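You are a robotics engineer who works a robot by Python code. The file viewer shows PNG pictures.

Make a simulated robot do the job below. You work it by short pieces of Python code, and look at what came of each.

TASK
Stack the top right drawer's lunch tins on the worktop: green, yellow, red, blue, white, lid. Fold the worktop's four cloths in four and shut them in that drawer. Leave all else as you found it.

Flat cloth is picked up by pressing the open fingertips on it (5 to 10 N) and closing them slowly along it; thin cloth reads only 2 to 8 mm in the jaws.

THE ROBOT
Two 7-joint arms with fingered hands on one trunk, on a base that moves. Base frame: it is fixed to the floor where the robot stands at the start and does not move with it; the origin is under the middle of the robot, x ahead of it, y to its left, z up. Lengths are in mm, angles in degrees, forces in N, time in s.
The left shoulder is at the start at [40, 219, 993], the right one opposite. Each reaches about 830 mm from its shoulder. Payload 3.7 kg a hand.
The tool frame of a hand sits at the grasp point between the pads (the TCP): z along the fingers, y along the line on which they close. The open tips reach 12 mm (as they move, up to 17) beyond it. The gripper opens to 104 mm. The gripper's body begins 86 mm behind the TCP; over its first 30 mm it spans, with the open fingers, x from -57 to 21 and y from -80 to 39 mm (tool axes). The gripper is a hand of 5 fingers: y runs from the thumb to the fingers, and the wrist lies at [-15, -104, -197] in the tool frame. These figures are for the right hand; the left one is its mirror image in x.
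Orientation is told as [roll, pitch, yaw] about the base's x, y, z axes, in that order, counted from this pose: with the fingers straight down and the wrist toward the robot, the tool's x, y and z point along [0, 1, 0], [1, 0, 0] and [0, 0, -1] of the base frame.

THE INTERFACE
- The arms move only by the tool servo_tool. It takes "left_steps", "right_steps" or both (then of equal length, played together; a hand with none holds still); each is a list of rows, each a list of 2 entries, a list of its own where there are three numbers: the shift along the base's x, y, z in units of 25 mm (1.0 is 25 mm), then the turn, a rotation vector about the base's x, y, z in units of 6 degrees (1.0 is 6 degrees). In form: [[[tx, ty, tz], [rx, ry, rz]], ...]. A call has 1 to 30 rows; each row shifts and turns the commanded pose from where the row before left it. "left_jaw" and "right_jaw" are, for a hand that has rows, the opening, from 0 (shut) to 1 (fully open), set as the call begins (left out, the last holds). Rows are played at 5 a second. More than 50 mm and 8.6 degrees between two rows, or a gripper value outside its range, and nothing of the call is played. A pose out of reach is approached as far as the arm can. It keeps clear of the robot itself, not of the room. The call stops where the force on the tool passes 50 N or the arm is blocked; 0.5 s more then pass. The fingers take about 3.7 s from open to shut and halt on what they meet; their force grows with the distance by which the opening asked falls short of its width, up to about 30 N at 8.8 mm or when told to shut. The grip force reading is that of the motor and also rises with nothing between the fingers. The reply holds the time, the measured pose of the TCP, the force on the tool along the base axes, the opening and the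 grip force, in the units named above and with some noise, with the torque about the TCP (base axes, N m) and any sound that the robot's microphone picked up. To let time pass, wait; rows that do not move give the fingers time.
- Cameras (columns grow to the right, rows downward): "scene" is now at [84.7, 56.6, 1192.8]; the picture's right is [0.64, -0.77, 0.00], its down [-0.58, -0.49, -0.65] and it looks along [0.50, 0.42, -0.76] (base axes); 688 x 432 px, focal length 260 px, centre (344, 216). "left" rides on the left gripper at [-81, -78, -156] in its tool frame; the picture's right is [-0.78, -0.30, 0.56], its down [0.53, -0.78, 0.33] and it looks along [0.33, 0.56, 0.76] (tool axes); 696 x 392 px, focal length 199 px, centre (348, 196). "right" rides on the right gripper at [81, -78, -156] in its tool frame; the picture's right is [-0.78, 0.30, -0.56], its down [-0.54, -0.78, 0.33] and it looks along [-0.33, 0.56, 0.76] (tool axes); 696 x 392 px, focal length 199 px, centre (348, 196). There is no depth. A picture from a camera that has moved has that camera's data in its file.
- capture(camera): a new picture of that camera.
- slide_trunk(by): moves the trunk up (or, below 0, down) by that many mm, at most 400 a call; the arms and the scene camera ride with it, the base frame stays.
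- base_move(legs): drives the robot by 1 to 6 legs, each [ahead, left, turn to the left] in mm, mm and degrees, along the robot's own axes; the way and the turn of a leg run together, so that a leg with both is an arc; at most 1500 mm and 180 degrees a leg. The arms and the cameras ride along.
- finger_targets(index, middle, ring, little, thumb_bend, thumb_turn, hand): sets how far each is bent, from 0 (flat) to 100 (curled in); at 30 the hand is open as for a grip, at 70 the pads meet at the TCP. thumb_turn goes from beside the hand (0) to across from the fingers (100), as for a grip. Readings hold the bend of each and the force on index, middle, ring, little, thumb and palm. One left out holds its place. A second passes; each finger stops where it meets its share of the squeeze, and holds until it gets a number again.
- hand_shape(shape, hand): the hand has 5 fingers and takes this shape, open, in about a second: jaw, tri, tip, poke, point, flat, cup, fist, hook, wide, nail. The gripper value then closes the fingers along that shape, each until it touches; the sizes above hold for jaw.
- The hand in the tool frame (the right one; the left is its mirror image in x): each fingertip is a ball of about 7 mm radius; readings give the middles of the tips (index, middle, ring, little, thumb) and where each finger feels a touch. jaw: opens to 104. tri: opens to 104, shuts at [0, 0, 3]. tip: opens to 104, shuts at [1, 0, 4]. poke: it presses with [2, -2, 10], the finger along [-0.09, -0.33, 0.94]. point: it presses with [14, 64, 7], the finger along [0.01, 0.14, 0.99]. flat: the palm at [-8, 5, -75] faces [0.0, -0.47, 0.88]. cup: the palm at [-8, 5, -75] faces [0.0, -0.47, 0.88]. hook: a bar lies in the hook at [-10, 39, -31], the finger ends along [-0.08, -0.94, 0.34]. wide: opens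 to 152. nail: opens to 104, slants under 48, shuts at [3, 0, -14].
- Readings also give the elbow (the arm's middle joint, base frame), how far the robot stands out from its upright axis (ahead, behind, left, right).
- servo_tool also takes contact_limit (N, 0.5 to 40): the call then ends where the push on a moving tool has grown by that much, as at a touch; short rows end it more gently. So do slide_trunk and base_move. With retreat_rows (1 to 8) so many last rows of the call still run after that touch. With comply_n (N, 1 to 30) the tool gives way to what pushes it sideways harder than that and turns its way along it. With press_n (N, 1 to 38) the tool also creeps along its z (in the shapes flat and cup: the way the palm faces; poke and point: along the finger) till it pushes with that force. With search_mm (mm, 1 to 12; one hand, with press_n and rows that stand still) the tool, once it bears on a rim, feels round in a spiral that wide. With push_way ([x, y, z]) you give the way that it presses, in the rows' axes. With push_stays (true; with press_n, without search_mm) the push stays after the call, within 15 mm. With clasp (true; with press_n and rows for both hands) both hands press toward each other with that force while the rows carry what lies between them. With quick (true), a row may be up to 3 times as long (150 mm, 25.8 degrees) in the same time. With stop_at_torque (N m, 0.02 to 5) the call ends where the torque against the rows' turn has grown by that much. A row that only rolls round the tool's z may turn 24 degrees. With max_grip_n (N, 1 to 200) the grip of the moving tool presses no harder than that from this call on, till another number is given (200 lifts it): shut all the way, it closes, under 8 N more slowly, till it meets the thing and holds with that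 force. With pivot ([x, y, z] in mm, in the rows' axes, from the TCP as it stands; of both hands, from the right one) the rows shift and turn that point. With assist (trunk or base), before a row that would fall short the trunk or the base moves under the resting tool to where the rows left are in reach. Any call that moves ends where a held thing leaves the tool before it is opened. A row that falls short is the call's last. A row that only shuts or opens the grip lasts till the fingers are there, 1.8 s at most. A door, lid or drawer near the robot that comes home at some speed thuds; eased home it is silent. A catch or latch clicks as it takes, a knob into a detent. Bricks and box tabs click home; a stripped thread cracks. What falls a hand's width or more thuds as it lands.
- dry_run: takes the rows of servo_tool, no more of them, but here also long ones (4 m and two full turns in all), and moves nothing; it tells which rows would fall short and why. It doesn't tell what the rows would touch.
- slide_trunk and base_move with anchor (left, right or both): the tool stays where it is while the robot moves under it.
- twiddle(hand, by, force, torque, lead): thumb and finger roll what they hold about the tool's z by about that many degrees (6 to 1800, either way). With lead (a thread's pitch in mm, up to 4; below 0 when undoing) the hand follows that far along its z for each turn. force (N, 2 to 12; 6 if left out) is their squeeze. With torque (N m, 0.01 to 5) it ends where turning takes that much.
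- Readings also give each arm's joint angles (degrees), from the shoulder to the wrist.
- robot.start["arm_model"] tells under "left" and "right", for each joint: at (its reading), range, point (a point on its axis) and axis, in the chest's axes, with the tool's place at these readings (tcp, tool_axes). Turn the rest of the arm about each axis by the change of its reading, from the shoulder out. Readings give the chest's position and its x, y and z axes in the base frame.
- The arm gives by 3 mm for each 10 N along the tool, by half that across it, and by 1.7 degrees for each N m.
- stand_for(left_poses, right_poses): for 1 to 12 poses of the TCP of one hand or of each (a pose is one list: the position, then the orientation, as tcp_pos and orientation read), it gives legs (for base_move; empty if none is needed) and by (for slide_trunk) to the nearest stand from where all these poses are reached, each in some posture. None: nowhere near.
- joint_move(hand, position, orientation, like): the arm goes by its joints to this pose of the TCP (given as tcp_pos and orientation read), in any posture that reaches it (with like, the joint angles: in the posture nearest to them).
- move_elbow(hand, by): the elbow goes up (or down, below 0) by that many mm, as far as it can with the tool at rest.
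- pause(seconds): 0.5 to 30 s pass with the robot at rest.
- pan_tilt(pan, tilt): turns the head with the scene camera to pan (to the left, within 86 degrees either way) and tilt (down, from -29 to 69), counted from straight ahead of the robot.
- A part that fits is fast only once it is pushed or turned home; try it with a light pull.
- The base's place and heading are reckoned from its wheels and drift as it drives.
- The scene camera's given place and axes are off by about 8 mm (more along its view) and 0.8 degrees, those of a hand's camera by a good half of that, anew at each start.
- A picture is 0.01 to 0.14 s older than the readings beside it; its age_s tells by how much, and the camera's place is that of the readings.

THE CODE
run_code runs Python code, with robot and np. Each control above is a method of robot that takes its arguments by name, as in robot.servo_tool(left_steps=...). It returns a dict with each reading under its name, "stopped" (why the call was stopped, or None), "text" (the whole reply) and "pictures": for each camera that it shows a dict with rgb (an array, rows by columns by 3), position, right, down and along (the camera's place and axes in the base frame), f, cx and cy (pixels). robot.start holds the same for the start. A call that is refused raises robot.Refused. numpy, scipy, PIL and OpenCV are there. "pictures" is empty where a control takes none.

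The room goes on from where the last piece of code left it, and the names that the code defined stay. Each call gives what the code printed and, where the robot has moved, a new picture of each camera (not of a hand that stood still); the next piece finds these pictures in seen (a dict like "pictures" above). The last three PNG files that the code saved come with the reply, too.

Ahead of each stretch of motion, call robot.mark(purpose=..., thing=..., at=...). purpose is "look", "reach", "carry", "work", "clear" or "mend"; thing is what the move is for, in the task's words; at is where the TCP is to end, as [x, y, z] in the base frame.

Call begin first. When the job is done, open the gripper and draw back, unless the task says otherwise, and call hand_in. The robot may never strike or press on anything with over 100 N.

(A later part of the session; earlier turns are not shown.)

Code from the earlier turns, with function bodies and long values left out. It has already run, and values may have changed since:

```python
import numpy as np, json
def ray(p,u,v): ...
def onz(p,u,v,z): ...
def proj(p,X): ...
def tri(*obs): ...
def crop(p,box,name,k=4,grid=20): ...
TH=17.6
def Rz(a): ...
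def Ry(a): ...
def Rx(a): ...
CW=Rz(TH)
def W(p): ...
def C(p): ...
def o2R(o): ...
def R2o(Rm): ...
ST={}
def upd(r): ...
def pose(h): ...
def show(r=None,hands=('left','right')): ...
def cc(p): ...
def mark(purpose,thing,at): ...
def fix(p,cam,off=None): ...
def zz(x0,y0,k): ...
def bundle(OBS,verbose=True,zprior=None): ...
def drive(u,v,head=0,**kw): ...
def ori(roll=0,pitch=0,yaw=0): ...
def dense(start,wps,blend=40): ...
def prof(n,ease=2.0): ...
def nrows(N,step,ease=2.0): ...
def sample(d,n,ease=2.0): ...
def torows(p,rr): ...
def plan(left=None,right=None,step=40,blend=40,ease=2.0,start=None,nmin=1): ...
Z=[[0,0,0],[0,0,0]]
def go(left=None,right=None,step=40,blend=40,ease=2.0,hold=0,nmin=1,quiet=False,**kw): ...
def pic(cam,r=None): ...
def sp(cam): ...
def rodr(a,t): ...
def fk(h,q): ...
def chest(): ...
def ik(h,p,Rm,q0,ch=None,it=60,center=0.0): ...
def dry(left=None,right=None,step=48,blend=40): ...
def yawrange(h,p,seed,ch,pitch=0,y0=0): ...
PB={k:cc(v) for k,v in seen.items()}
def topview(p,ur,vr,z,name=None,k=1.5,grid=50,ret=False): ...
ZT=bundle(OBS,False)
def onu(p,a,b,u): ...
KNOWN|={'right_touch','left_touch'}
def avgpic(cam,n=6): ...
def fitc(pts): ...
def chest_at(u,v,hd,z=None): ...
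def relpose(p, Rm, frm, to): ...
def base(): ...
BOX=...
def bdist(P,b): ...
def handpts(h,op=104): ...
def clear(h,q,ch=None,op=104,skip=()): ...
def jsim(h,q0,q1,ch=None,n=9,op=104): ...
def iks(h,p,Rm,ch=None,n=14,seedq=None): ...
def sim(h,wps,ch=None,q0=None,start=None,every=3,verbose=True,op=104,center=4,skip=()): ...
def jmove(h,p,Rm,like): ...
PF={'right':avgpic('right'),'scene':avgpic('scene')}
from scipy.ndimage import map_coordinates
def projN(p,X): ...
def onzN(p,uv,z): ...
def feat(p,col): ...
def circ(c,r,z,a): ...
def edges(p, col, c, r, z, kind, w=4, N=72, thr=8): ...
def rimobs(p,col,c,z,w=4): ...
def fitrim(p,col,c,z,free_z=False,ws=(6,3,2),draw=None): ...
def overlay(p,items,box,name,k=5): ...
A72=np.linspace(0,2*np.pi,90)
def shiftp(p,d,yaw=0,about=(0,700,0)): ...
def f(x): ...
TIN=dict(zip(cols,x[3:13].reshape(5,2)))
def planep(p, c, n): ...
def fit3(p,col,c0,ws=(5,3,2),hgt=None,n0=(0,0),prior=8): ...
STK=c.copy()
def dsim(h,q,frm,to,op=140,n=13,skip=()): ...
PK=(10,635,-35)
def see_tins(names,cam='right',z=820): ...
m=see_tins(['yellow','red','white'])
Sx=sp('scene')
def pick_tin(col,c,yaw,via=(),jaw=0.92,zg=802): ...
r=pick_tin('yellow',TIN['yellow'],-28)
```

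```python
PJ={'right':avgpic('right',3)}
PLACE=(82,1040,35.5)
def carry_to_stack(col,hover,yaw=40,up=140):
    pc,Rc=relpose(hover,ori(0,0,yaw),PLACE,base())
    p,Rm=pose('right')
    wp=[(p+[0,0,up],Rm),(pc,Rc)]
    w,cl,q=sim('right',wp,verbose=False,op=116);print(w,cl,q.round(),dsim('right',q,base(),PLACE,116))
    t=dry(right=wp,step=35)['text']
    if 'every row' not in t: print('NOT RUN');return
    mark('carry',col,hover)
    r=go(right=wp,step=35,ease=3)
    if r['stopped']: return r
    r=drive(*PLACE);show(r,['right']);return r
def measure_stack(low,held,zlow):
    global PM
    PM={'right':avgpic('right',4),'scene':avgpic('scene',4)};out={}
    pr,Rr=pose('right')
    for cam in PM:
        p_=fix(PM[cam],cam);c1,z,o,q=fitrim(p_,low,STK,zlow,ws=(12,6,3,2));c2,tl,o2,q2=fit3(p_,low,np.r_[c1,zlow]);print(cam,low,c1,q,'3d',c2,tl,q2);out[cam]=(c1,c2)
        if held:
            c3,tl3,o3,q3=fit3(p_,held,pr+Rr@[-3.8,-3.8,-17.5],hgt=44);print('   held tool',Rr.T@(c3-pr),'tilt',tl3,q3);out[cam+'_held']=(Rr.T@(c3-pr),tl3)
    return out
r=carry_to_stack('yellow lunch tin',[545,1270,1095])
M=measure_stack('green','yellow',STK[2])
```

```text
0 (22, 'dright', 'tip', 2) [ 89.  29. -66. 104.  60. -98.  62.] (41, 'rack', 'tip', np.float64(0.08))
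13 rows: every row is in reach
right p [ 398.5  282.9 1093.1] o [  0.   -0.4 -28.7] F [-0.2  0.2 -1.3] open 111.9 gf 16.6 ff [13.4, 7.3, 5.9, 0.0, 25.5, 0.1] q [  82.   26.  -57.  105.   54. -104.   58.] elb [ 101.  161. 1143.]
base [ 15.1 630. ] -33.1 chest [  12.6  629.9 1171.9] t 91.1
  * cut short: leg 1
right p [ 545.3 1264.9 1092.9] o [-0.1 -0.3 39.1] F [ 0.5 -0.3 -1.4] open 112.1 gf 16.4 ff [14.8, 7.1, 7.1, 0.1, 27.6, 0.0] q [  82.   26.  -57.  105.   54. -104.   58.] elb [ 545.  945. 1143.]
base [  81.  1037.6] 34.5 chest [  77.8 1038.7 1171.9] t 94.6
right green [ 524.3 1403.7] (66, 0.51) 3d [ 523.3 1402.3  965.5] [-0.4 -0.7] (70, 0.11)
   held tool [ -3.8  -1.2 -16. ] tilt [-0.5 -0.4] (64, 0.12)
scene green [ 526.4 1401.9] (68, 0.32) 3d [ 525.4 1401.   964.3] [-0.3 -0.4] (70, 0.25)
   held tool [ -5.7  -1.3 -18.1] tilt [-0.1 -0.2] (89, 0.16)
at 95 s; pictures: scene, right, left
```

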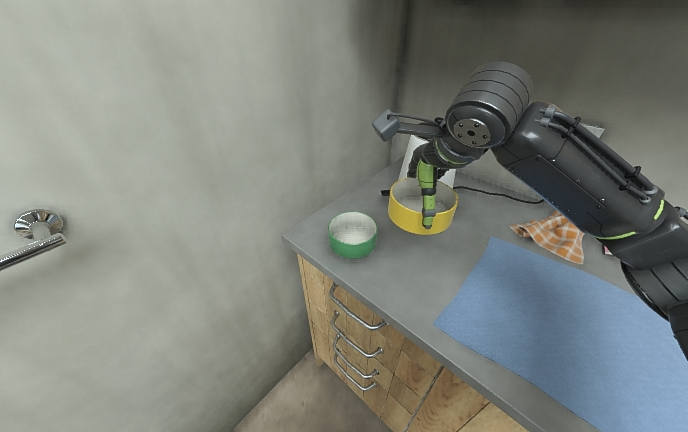

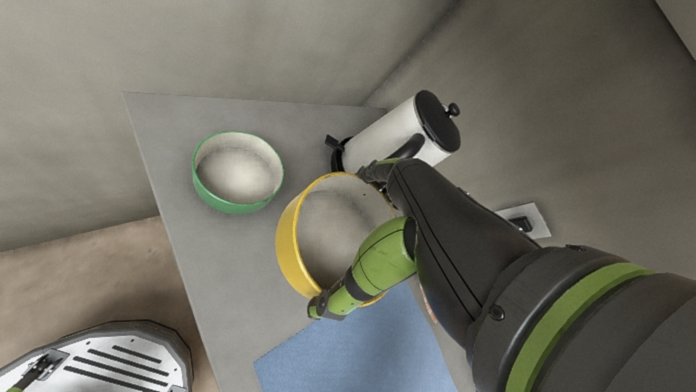

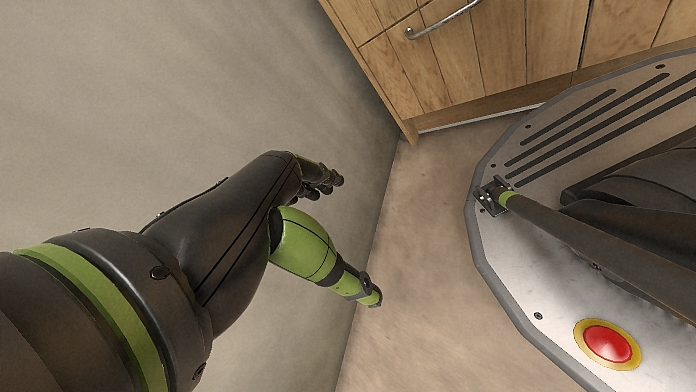

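```python
BIAS={'right':np.array([1.3,-0.1]),'scene':np.array([2.9,-0.9])}
ctr=0.6*(M['right'][0]-BIAS['right'])+0.4*(M['scene'][0]-BIAS['scene']);th=M['right_held'][0]
Rp=ori(0,0,45);zlow=STK[2]
def tcp_for(zrim): return np.r_[ctr,zrim]-Rp@th
pa=tcp_for(zlow+49+8);print(ctr,pa)
mark('carry','yellow lunch tin',tcp_for(zlow+44))
r=go(right=[(pa+[0,0,30],Rp),(pa,Rp)],step=24,ease=3,blend=25)
def check_align(low,held,zlow,k=6):
    global PM
    PM={'right':avgpic('right',4),'scene':avgpic('scene',4)};pr,Rr=pose('right');ch_=pr+Rr@th
    for cam,name in(('right','a.png'),('scene','b.png')):
        p_=fix(PM[cam],cam);b=BIAS[cam]*(cam=='scene')
        uv0=projN(p_,np.r_[ctr,zlow+10]);hw=100 if cam=='right' else 50
        box=(int(uv0[0]-hw),int(uv0[1]-hw),int(uv0[0]+hw),int(uv0[1]+hw))
        overlay(p_,[(projN(p_,circ(ctr+b,58,zlow,A72)),(255,0,255)),(projN(p_,circ(ctr+b,58,zlow-44,A72)),(255,0,0)),(projN(p_,circ(ch_[:2]+b,58,ch_[2]-44,A72)),(0,0,255))],box,name,k=500//hw)
    print('held centre',ch_,'target',ctr)
check_align('green','yellow',zlow)
```

```text
[ 523.2 1403.4] [ 521.3 1406.9 1004.2]
right p [ 520.8 1408.9 1004. ] o [-0.3  0.2 44.8] F [ 0.1 -0.1 -0.9] open 112.1 gf 15.4 ff [14.9, 7.1, 7.0, 0.0, 27.7, 0.1] q [ 78.   6. -67.  79.  43. -87.  54.] elb [ 501. 1048. 1116.]
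base [  81.  1037.6] 34.5 chest [  76.9 1040.5 1172.3] t 97.3
held centre [ 522.6 1405.5 1020. ] target [ 523.2 1403.4]
at 97 s; pictures: scene, right, a.png, b.png
```

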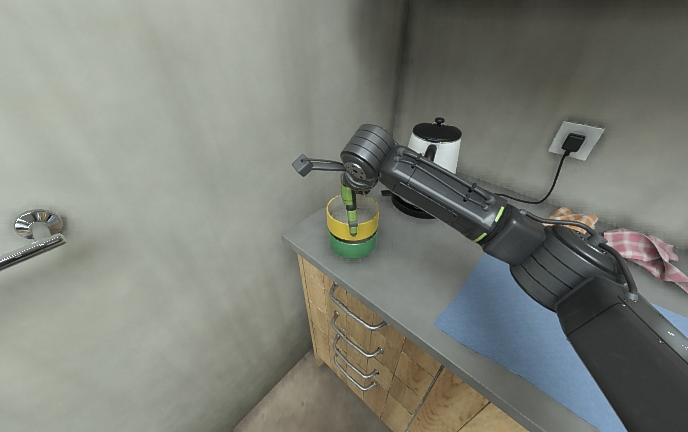

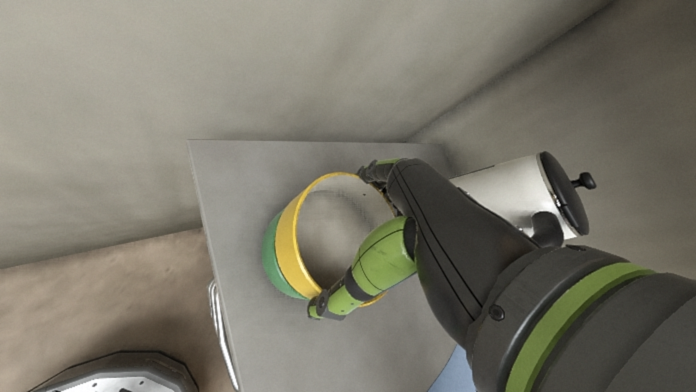

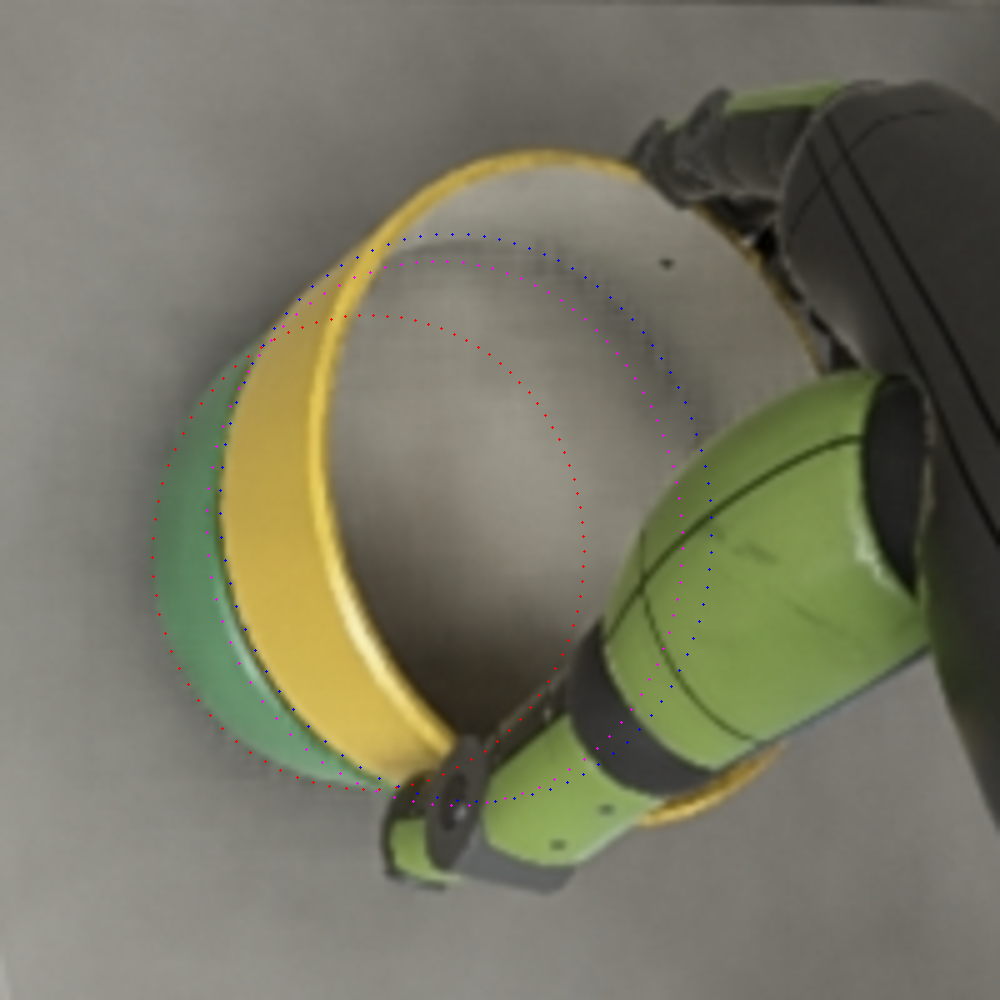

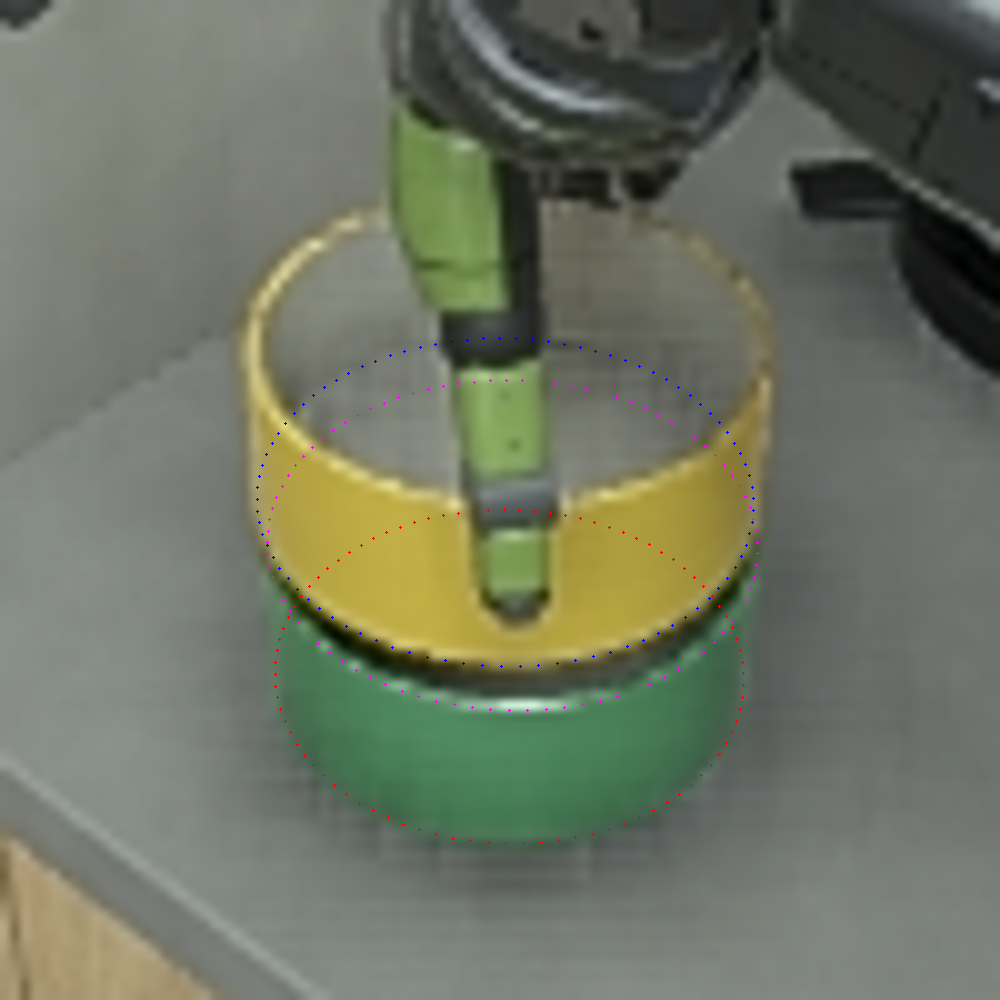

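```python
r=go(right=[(tcp_for(zlow+49+3),Rp),(tcp_for(zlow+44-5),Rp)],step=2,ease=0,blend=0,contact_limit=4)
pr,Rr=pose('right');print('rim above lower rim',(pr+Rr@th)-np.r_[ctr,zlow],ST['right_ft_torque'])
```

```text
STOPPED: stopped in row 10 (right hand): the force on the tool changed by as much as was asked; the commanded pose now lies on the row's line, as far along as the tool got
  * stopped in row 10 (right hand): the force on the tool changed by as much as was asked; the commanded pose now lies on the row's line, as far along as the tool got
right p [ 521.5 1407.6  990.7] o [ 0.1 -0.4 45.2] F [ 0.1  0.1 -0.2] open 113.3 gf 16.4 ff [14.4, 6.9, 7.4, 0.0, 26.9, 0.0] q [ 77.   7. -68.  80.  42. -86.  54.] elb [ 502. 1042. 1106.]
base [  81.  1037.6] 34.5 chest [  76.8 1040.4 1172.3] t 100.0
rim above lower rim [ 0.1  0.6 43.5] [0.03, -0.01, -0.01]
at 100 s; pictures: scene, right
```

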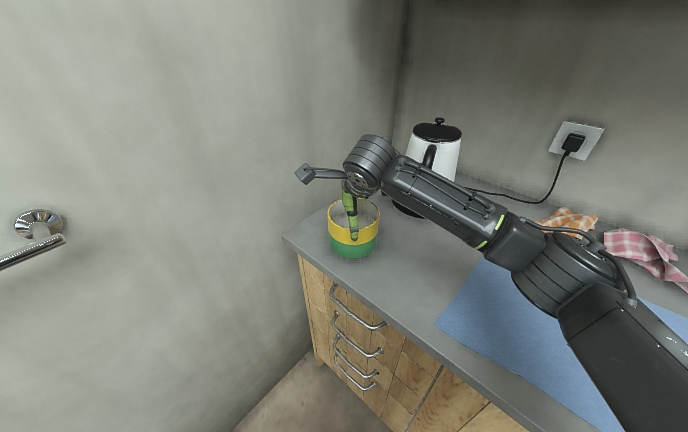

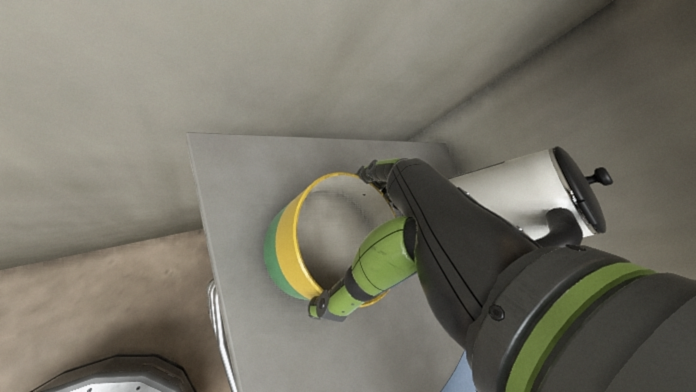

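```python
mark('work','yellow lunch tin',pose('right')[0])
r=robot.servo_tool(right_steps=[Z]*5,press_n=12);show(r,['right'])
pr,Rr=pose('right');print('rim above lower rim',(pr+Rr@th)-np.r_[ctr,zlow],ST['right_ft_torque'],r.get('right_touch'))
check_align('green','yellow',zlow)
```

```text
right p [ 521.6 1407.7  990.2] o [ 0.1 -0.5 45.2] F [-0.3  0.7 10.3] open 113.4 gf 15.6 ff [15.1, 6.5, 7.3, 0.0, 26.5, 0.0] q [ 76.   7. -68.  80.  42. -85.  54.] elb [ 502. 1042. 1105.]
base [  81.  1037.6] 34.5 chest [  75.5 1039.7 1172.1] t 101.1
rim above lower rim [ 0.2  0.7 43. ] [-0.14, 0.01, -0.03] [[6.5, 57.2, -16.3], [-9.7, 57.7, 2.8], [-26.6, 55.1, -0.2], None, [-0.2, -58.2, -13.8]]
held centre [ 523.4 1404.1 1006.2] target [ 523.2 1403.4]
at 101 s; pictures: scene, a.png, b.png
```

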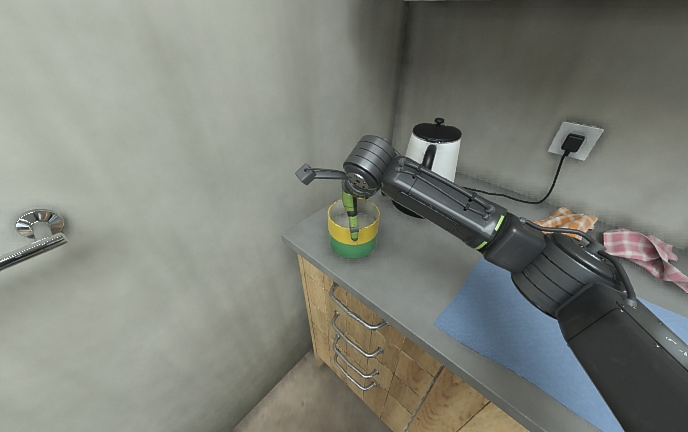

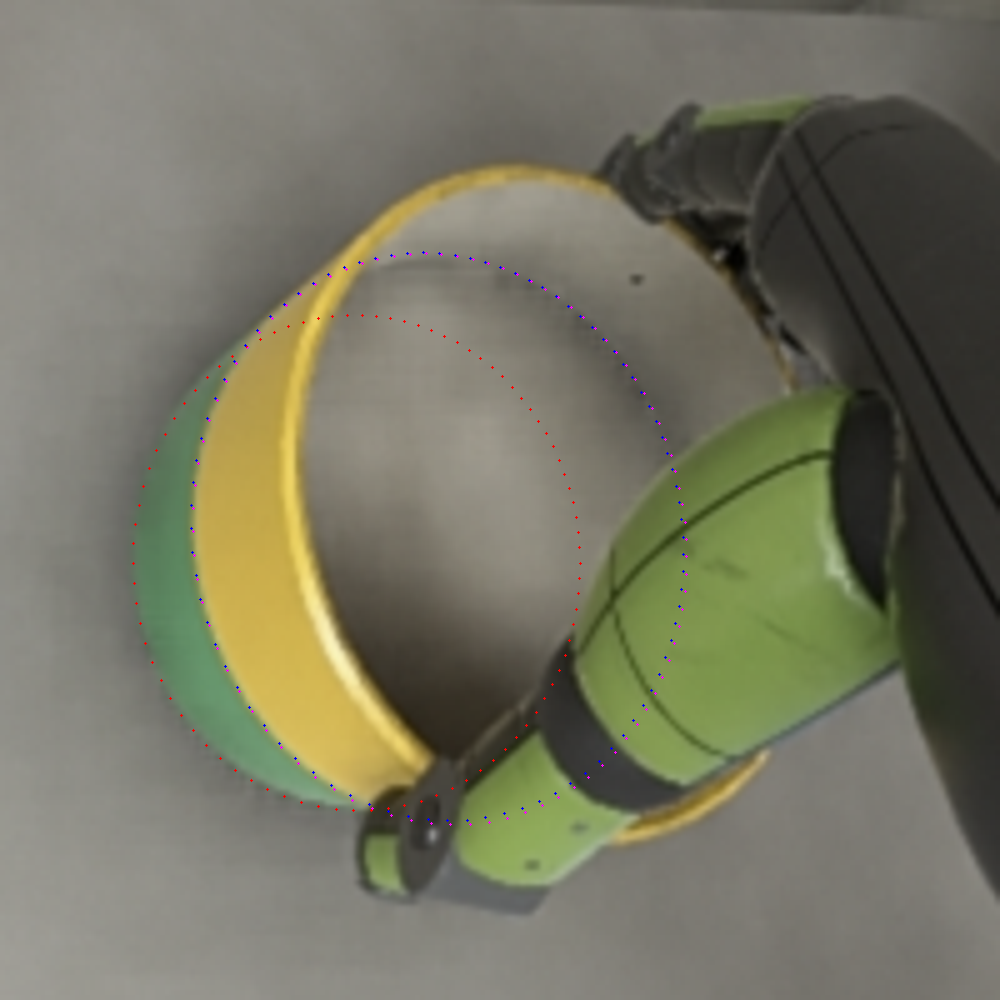

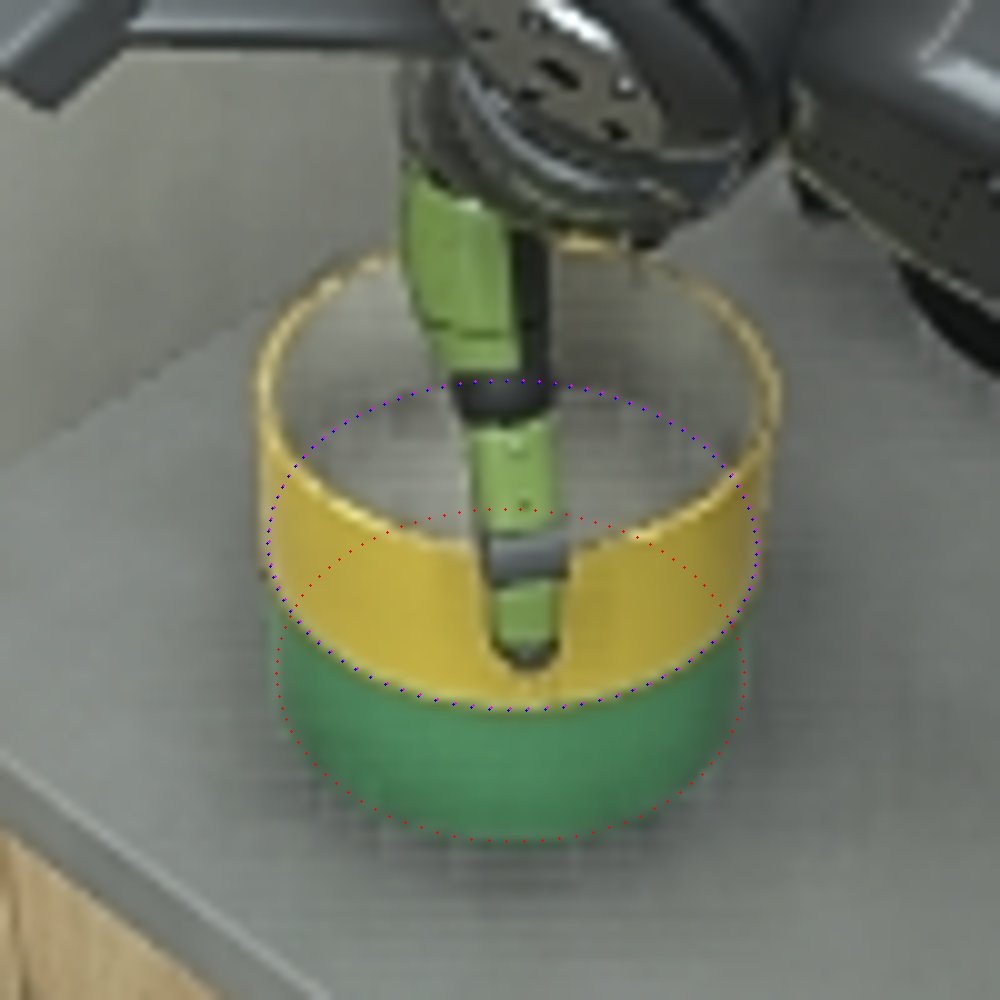

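```python
def release_and_hover(col,zh):
    global STK
    pr,Rr=pose('right');STK=pr+Rr@th;STK[2]+=0.5
    mark('clear',col+' lunch tin',[545,1270,zh])
    r=robot.servo_tool(right_steps=[Z],right_jaw=0.92);upd(r)
    p,Rm=pose('right')
    r=go(right=[(p+[0,0,62],Rm),([545,1270,zh],ori(0,0,40))],step=30,blend=25)
    for cam in('right','scene'):
        p_=fix(avgpic(cam,4),cam);c1,z,o,q=fitrim(p_,col,STK,STK[2]);c2,tl,o2,q2=fit3(p_,col,STK);print(cam,'bias',c1-STK[:2],q,c2-STK,tl,q2);BIAS[cam]=c1-STK[:2]
release_and_hover('yellow',1110)
PK=(-120,640,-25)
q=np.array(ST['right_joint angles']);ch=chest_at(*PK);st=relpose(*pose('right'),base(),PK)
print(dsim('right',q,base(),PK),dsim('left',ST['left_joint angles'],base(),PK))
for yaw in(30,40,50):
    Rg=ori(0,0,yaw);pg=np.r_[TIN['red'],802]+Rg[:,0]*3
    print(yaw,sim('right',[(pg+[0,0,110],Rg),(pg,Rg)],ch=ch,q0=q,start=st,verbose=False,op=140))
```

```text
right p [ 544.1 1268.5 1102.1] o [ 0.3  0.2 40. ] F [-0.  -0.1  0.1] open 140.6 gf 0.1 ff [0.1, 0.0, 0.0, 0.0, 0.1, 0.0] q [  84.   26.  -57.  103.   56. -103.   57.] elb [ 545.  946. 1152.]
base [  81.  1037.6] 34.5 chest [  77.1 1040.  1172.6] t 106.3
right bias [2.6 1.4] (66, 0.49) [ 1.5 -0.3  2.3] [-0.4 -0.6] (67, 0.09)
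scene bias [5.3 0.8] (70, 0.45) [4.6 0.2 0.6] [-0.5 -0.6] (72, 0.07)
(44, 'kettle', 'fing', np.float64(0.0)) (139, 'wallL', 'fing', np.float64(0.0))
30 (0, (10, 'dfront', 'tip', 16), array([ 41.2,  76.2, -62.7,  84.6, 117.5, -48.1, -67.6]))
40 (0, (17, 'dfront', 'tip', 16), array([ 40.9,  72.8, -59. ,  79.5, 118. , -57.6, -77.6]))
50 (0, (12, 'dright', 'tip', 16), array([ 42. ,  69.2, -56.7,  74.4, 116.7, -67. , -86.3]))
at 106 s; pictures: scene, right
```

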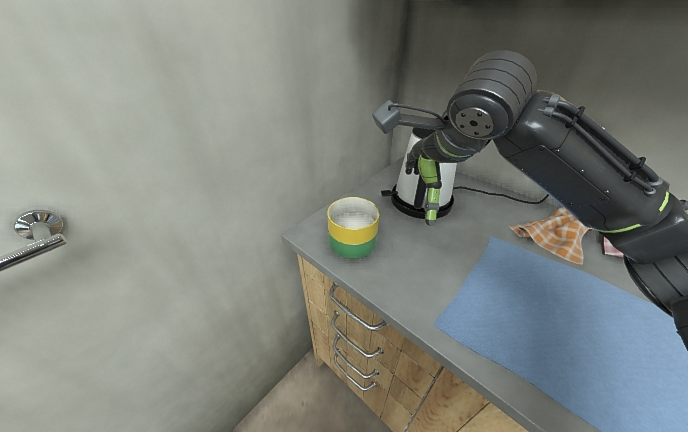

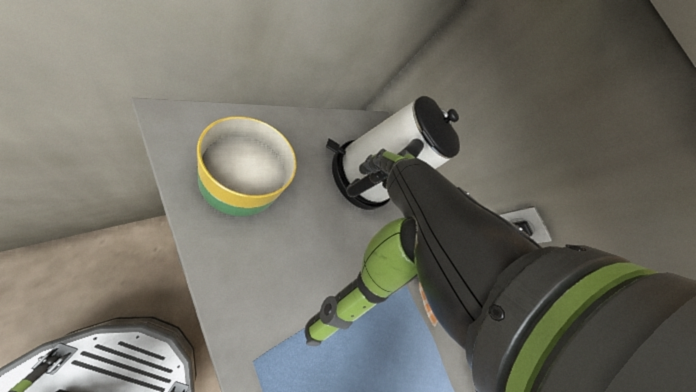

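```python
BIAS={'right':np.array([2.2,0.9]),'scene':np.array([4.5,0.2])}
mark('reach','red lunch tin',np.r_[TIN['red'],801])
r=drive(*PK);show(r,['right'])
m=see_tins(['red','white']);m2=see_tins(['red','white'],'scene')
```

```text
* cut short: leg 1
right p [ 305.2  354.5 1102.8] o [  0.4   0.1 -19.4] F [-0.4 -0.1  0. ] open 140.6 gf 0.1 ff [0.0, 0.1, 0.1, 0.0, 0.0, 0.0] q [  84.   26.  -57.  103.   56. -103.   57.] elb [  31.  191. 1152.]
base [-126.2  637.7] -24.9 chest [-129.2  641.1 1172.7] t 109.2
right red [74.3 83.4] shift [-19.5   3. ] (42, 0.25)
right white [234.1 229.1] shift [-15.9   0. ] (52, 0.35)
scene red [68.4 78.8] shift [-25.4  -1.6] (71, 0.78)
scene white [230.9 224.4] shift [-19.1  -4.7] (71, 0.63)
at 109 s; pictures: scene, right, left
```

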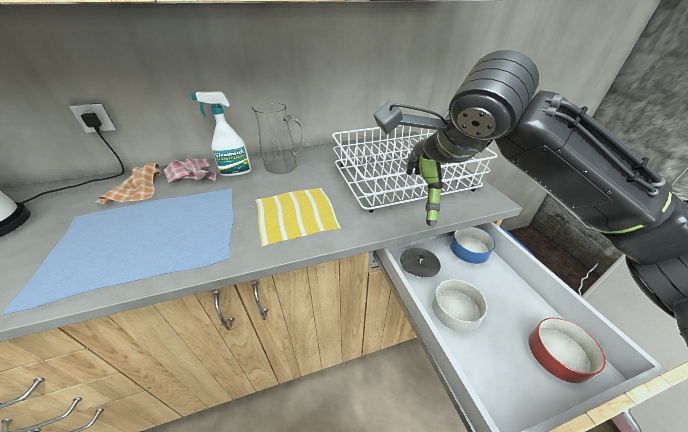

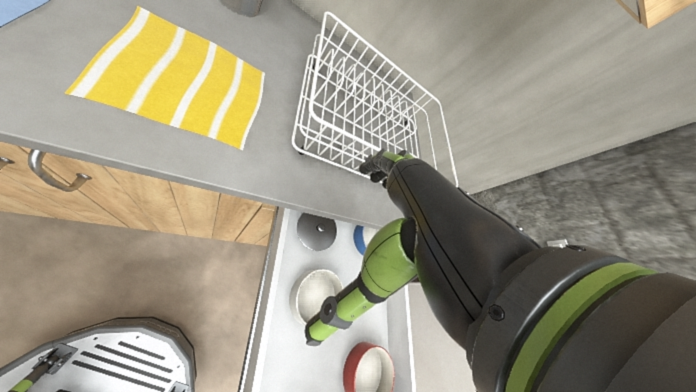

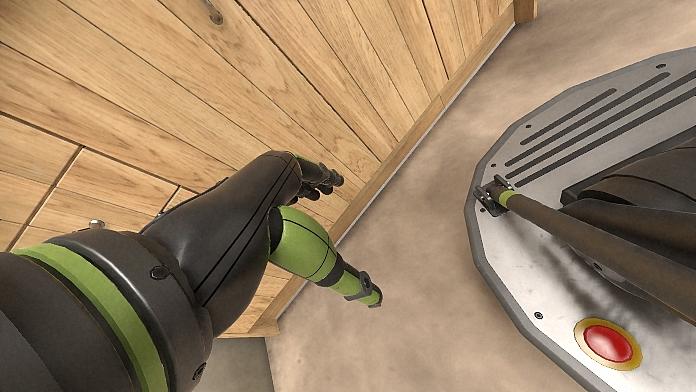

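```python
DOFF=np.zeros(3)
def Cp(p): return CW.T@np.array(p,float)+DOFF
def Wp(p): return CW@(np.array(p,float)-DOFF)
def pose(h): return Cp(ST[h+'_tcp_pos']),CW.T@o2R(ST[h+'_orientation'])
def cc(p):
    q=dict(p);q['position']=Cp(p['position'])
    for k in('right','down','along'): q[k]=C(p[k])
    return q
def mark(purpose,thing,at): robot.mark(purpose=purpose,thing=thing,at=[float(x) for x in Wp(at)])
def base():
    b=ST['robot x, y, heading'];c=Cp([b[0],b[1],0]);return (c[0],c[1],b[2]-TH)
def chest(): return Cp(ST['chest position']),CW.T@np.array(ST['chest axes'],float).T
def drive(u,v,head=0,**kw):
    b=ST['robot x, y, heading']
    d=Rz(-b[2])@(Wp([u,v,0])-np.array([b[0],b[1],0]))
    a=TH+head-b[2];t=np.radians(a)
    if abs(t)>1e-4:
        A=np.array([[np.sin(t),-(1-np.cos(t))],[1-np.cos(t),np.sin(t)]])/t
        d=np.linalg.solve(A,d[:2])
    return robot.base_move(legs=[[float(d[0]),float(d[1]),float(a)]],**kw)
def jmove(h,p,Rm,like):
    r=robot.joint_move(hand=h,position=Wp(p).tolist(),orientation=R2o(CW@Rm).tolist(),like=[float(x) for x in like]);show(r,[h]);return r
def show(r=None,hands=('left','right')):
    if r is not None:
        upd(r)
        for l in r['text'].split('\n'):
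            if l.split(':')[0] not in KNOWN: print('  *',l[:220])
    for h in hands:
        p,Rm=pose(h)
        print(h,'p',p,'o',R2o(Rm),'F',C(ST[h+'_force']),'open',ST[h+'_opening'],'gf',ST[h+'_finger_force'],'ff',ST[h+'_finger forces'],'q',np.array(ST[h+'_joint angles']).round(),'elb',Cp(ST[h+'_elbow']).round())
    print('base',np.array(base()),'chest z',ST['chest position'][2],'t',ST['clock'])
def reframe(meas,ref,dth=0):
    # the point measured at meas is truly at ref; the frame turns by dth (degrees) about it
    global DOFF,CW,TH
    w=Wp(np.r_[meas[:2],0]);TH-=dth;CW=Rz(TH);DOFF=np.r_[ref[:2],0]-CW.T@w;DOFF[2]=0
def edge_fit(p,vs=None,u0=412,w=30):
    # the worktop's front edge: the bright line along it
    vs=np.arange(-60,1500,15.) if vs is None else vs
    F=p['rgb'].astype(float).mean(2);us=np.arange(u0-w,u0+w,0.5);pts=[]
    for v in vs:
        uv=projN(p,np.c_[us,np.full_like(us,v),np.full_like(us,ZT)])
        if (uv.min()<4) or uv[:,0].max()>F.shape[1]-4 or uv[:,1].max()>F.shape[0]-4: continue
        g=map_coordinates(F,[uv[:,1]-.5,uv[:,0]-.5],order=3);rsp=g[8:-8]-np.maximum(g[:-16],g[16:]);j=rsp.argmax()
        if rsp[j]>5: pts.append((us[8+j],v))
    pts=np.array(pts);best=None
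    for a in np.arange(-4,4,0.05):
        d=pts[:,0]-np.tan(np.radians(a))*(pts[:,1]-700)
        for c in d:
            n=(np.abs(d-c)<1.5).sum()
            if best is None or n>best[0]: best=(n,np.abs(d-c)<2)
    k=np.polyfit(pts[best[1],1]-700,pts[best[1],0],1)
    return k[1],np.degrees(np.arctan(k[0])),best[0],len(pts)
print('edge A',edge_fit(fix(PB['scene'],'scene')),'F',edge_fit(fix(PF['scene'],'scene')),'now',edge_fit(sp('scene'),u0=400),edge_fit(sp('right'),u0=400))
reframe((m['red']+m['white'])/2,(TIN['red']+TIN['white'])/2)
TIN['red']=m['red']+DOFF[:2];TIN['white']=m['white']+DOFF[:2];print(DOFF,TIN)
r=pick_tin('red',TIN['red'],40,jaw=0.9)
```

```text
edge A (np.float64(416.10346192429057), np.float64(0.4264816826037035), np.int64(84), 100) F (np.float64(418.58746034969624), np.float64(0.3901055106765254), np.int64(62), 67) now (np.float64(401.3949303873723), np.float64(1.3874564413785015), np.int64(77), 78) (np.float64(401.9396694306613), np.float64(0.9548889409976804), np.int64(33), 39)
[17.7 -1.5  0. ] {'green': array([120.4, 233.7]), 'red': array([92. , 81.9]), 'yellow': array([245.7,  92.1]), 'white': array([251.8, 227.6]), 'blue': array([420.2,  65.8])}
0 (15, 'dfront', 'tip', 16) [ 40.  75. -60.  82. 120. -56. -79.]
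17 rows: every row is in reach
right p [ 90.4  84.5 801.6] o [ 0.2  0.1 39.8] F [-0.6 -0.6  1.5] open 139.6 gf 0.2 ff [0.0, 0.1, 0.0, 0.0, 1.3, 0.1] q [ 31.  74. -48.  81. 116. -59. -77.] elb [-231.  125. 1091.]
base [-108.5  636.2  -24.9] chest z 1171.8 t 113.5
right p [ 91.6  85.2 803.7] o [ 0.1 -0.1 39.8] F [-0.3  0.3  4.1] open 118.0 gf 5.4 ff [10.7, 1.5, 0.4, 0.0, 12.1, 0.0] q [ 31.  74. -48.  81. 116. -59. -77.] elb [-231.  125. 1091.]
base [-108.5  636.2  -24.9] chest z 1171.8 t 115.4
[[7.0, 51.5, -16.0], [-10.1, 51.6, 4.2], [-25.5, 47.3, -0.1], None, [0.5, -65.1, -15.2]]
at 115 s; pictures: scene, right
```

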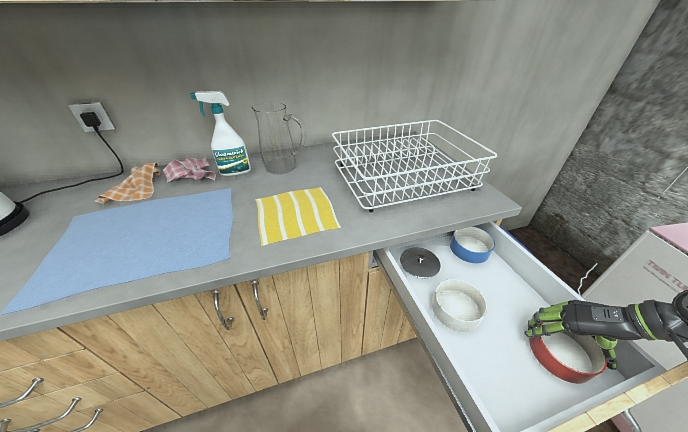

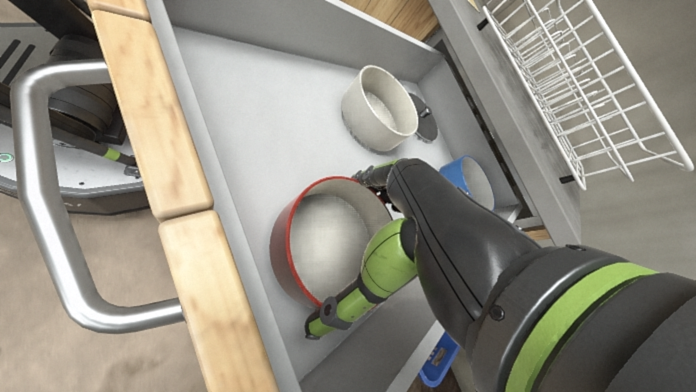

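```python
r=robot.servo_tool(right_steps=[Z],right_jaw=0.0);show(r,['right']);print(r.get('right_touch'),ST['right_fingertips'])
pr,Rr=pose('right');p_=fix(avgpic('right',3),'right')
c3,tl3,o3,q3=fit3(p_,'red',pr+Rr@[-3.8,-8,-16],hgt=44);print('held tool',Rr.T@(c3-pr),'tilt',tl3,q3,c3)
```

```text
right p [ 91.9  85.6 803.8] o [ 0.1 -0.1 39.8] F [0.5 0.7 3.8] open 119.4 gf 5.4 ff [8.2, 1.0, 0.0, 0.1, 7.8, 0.1] q [ 31.  74. -48.  81. 116. -59. -77.] elb [-231.  125. 1091.]
base [-108.5  636.2  -24.9] chest z 1171.9 t 115.7
[[6.9, 49.4, -15.6], [-9.4, 50.9, 3.8], None, None, [-0.5, -66.3, -14.6]] [[6.3, 62.5, 1.4], [-10.9, 56.0, 3.7], [-27.0, 52.9, 0.3], [-42.7, 51.2, -17.1], [-0.5, -77.2, -9.7]]
held tool [ -2.1  -8.9 -16.8] tilt [-1.  -0.5] (49, 0.1) [ 86.4  78.3 820.6]
at 116 s; pictures: scene
```

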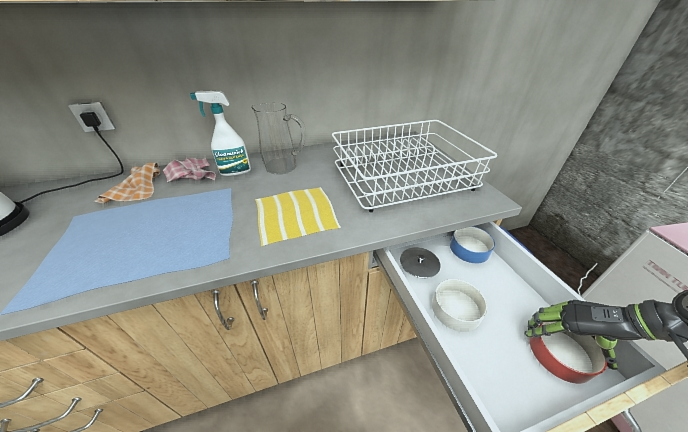

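```python
Rg=ori(0,0,40);pg=np.r_[c3[:2],802]+Rg[:,0]*3+Rg[:,1]*1.0
mark('mend','red lunch tin',pg)
r=go(right=[(pg,Rg)],step=3,right_jaw=0.88)
r=robot.servo_tool(right_steps=[Z],right_jaw=0.0,max_grip_n=16);show(r,['right']);print(r.get('right_touch'),ST['right_fingertips'])
```

```text
right p [ 84.9  80.8 799.6] o [ 0.2  0.  39.9] F [-0.2 -0.   0. ] open 141.0 gf 0.1 ff [0.0, 0.0, 0.0, 0.0, 0.1, 0.1] q [ 30.  74. -48.  81. 117. -59. -78.] elb [-234.  125. 1092.]
base [-108.5  636.2  -24.9] chest z 1171.9 t 117.3
right p [ 84.5  79.7 802.3] o [-0.2  0.  40.2] F [ 0.9 -1.1  4.4] open 114.0 gf 16.3 ff [12.5, 6.8, 1.2, 0.0, 21.2, 0.0] q [ 30.  74. -48.  81. 117. -59. -79.] elb [-234.  126. 1094.]
base [-108.5  636.2  -24.9] chest z 1172.0 t 119.3
[[7.5, 54.7, -18.2], [-10.3, 55.1, 4.0], [-25.9, 50.9, -0.7], None, [2.2, -60.7, -17.8]] [[7.0, 62.4, -0.5], [-11.0, 60.1, 4.4], [-28.2, 56.5, -0.4], [-42.0, 51.9, -17.8], [0.9, -68.6, -3.6]]
at 119 s; pictures: scene, right
```

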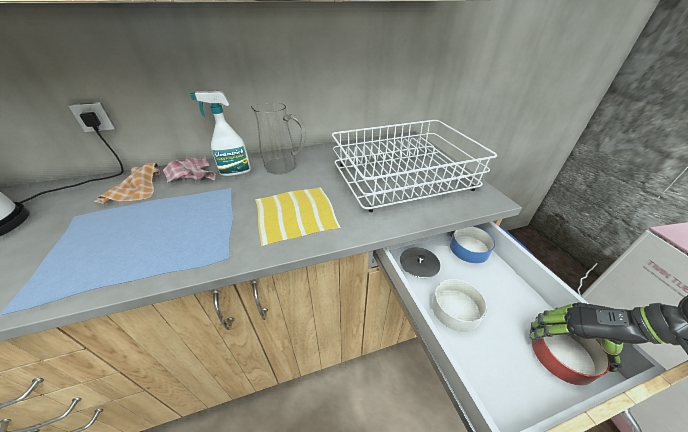

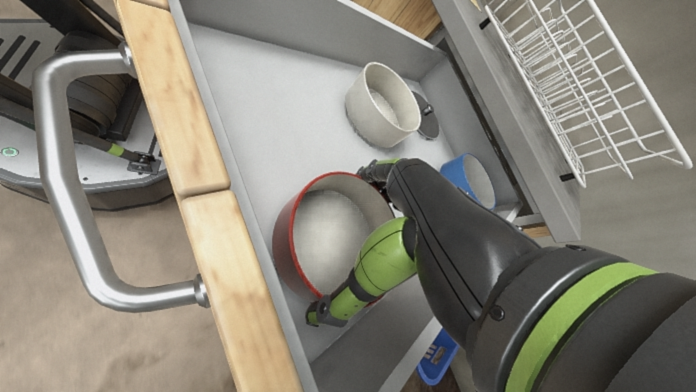

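```python
PLACE=(88,1040,35.5)
r=carry_to_stack('red lunch tin',[550,1270,1115])
def find_top(col,z):
    # coarse search for the top rim in the scene picture
    p_=fix(avgpic('scene',2),'scene');F=feat(p_,col);best=None
    for du in range(-45,46,3):
        for dv in range(-45,46,3):
            c=STK[:2]+[du,dv];g=lambda r_:map_coordinates(F,projN(p_,circ(c,r_,z,A72)).T[::-1]-.5,order=1).mean()
            sc=g(57)-g(49)-(0.5*g(64) if col=='white' else 0)
            if best is None or sc>best[0]: best=(sc,c)
    return best[1]
STK[:2]=find_top('yellow',STK[2]);print(STK)
M=measure_stack('yellow','red',STK[2])
```

```text
0 (19, 'dfront', 'tip', 2) [  90.   29.  -64.  103.   61. -100.   60.] (44, 'kettle', 'fing', np.float64(1.0))
16 rows: every row is in reach
right p [ 320.7  350.  1112.5] o [  0.2  -0.1 -20.4] F [-0.3 -0.  -1.1] open 112.0 gf 15.7 ff [13.8, 6.7, 1.1, 0.0, 21.3, 0.1] q [  87.   28.  -60.  104.   59. -102.   59.] elb [  41.  182. 1170.]
base [-108.5  636.2  -24.9] chest z 1172.8 t 123.4
  * cut short: leg 1
right p [ 535.6 1300.  1112.6] o [-0.1  0.3 42. ] F [ 0.   0.  -1.2] open 112.5 gf 16.1 ff [14.4, 7.1, 0.8, 0.1, 22.0, 0.1] q [  88.   28.  -60.  104.   59. -102.   59.] elb [ 554.  975. 1171.]
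base [  78.7 1051.5   37.8] chest z 1172.9 t 127.0
[ 544.4 1404.1 1006.7]
right yellow [ 542.9 1404.4] (51, 0.41) 3d [ 542.  1403.  1008.6] [-0.2 -0.5] (53, 0.11)
   held tool [ -1.   -6.1 -17.2] tilt [0.1 0.3] (64, 0.09)
scene yellow [ 545.6 1403.6] (57, 0.4) 3d [ 545.7 1403.5 1006.6] [-0.4 -0.6] (59, 0.22)
   held tool [ -2.   -6.5 -19.6] tilt [0.9 0.4] (92, 0.3)
at 127 s; pictures: scene, right, left
```

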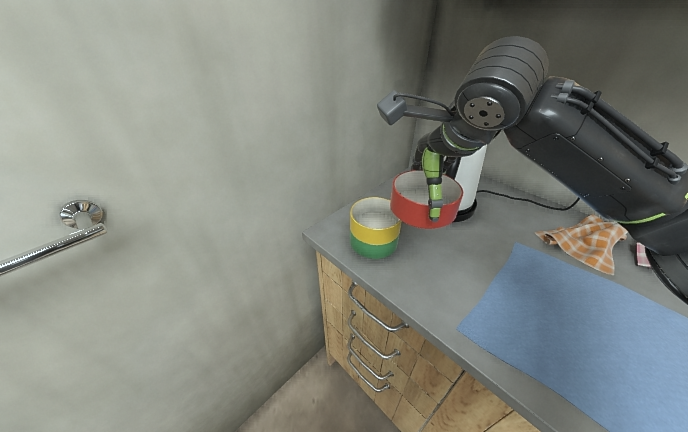

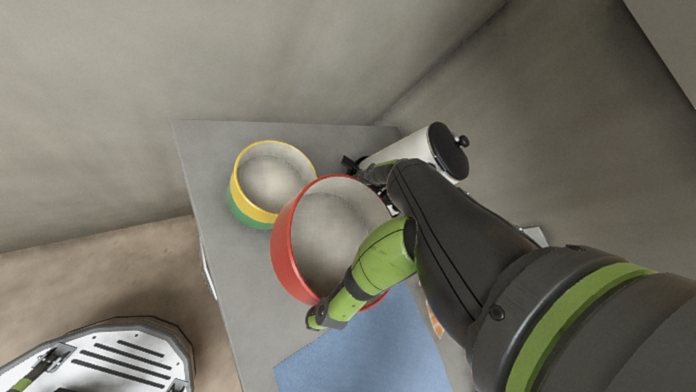

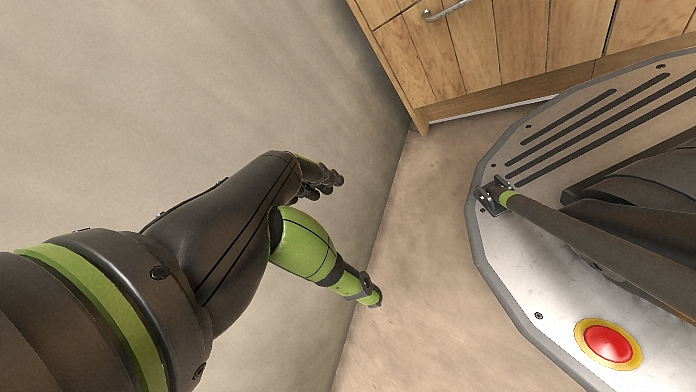

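```python
def place_tin(low,col,M,yaw=45):
    global ctr,th,Rp,zlow
    ctr=0.6*(M['right'][0]-BIAS['right'])+0.4*(M['scene'][0]-BIAS['scene']);th=M['right_held'][0]
    Rp=ori(0,0,yaw);zlow=STK[2]
    pa=tcp_for(zlow+49+7);print(ctr,pa)
    mark('carry',col+' lunch tin',tcp_for(zlow+44))
    r=go(right=[(pa+[0,0,28],Rp),(pa,Rp)],step=24,ease=3,blend=25,quiet=True)
    if r['stopped']: return r
    pr,Rr=pose('right');print('before',(pr+Rr@th)-np.r_[ctr,zlow],R2o(Rr))
    r=go(right=[(tcp_for(zlow+49+3),Rp),(tcp_for(zlow+44-6),Rp)],step=2,ease=0,blend=0,contact_limit=5)
    pr,Rr=pose('right');print('rim above lower rim',(pr+Rr@th)-np.r_[ctr,zlow],ST['right_ft_torque'])
    check_align(low,col,zlow);return r
r=place_tin('yellow','red',M)
```

```text
[ 540.9 1403.5] [ 544.5 1408.5 1045.5]
before [ 0.   0.5 56.1] [ 0.  -0.2 44.8]
  * stopped in row 9 (right hand): the force on the tool changed by as much as was asked; the commanded pose now lies on the row's line, as far along as the tool got
right p [ 544.2 1408.5 1035.4] o [ 0.  -0.2 45.2] F [0.5 0.3 1.2] open 112.3 gf 16.3 ff [16.4, 7.0, 0.9, 0.0, 22.7, 0.0] q [ 82.  14. -67.  83.  48. -88.  53.] elb [ 526. 1048. 1138.]
base [  78.6 1051.6   37.8] chest z 1172.9 t 131.7
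rim above lower rim [-0.3 -0.1 45.9] [0.12, -0.03, 0.0]
held centre [ 540.6 1403.4 1052.6] target [ 540.9 1403.5]
at 132 s; pictures: scene, right, a.png, b.png
```

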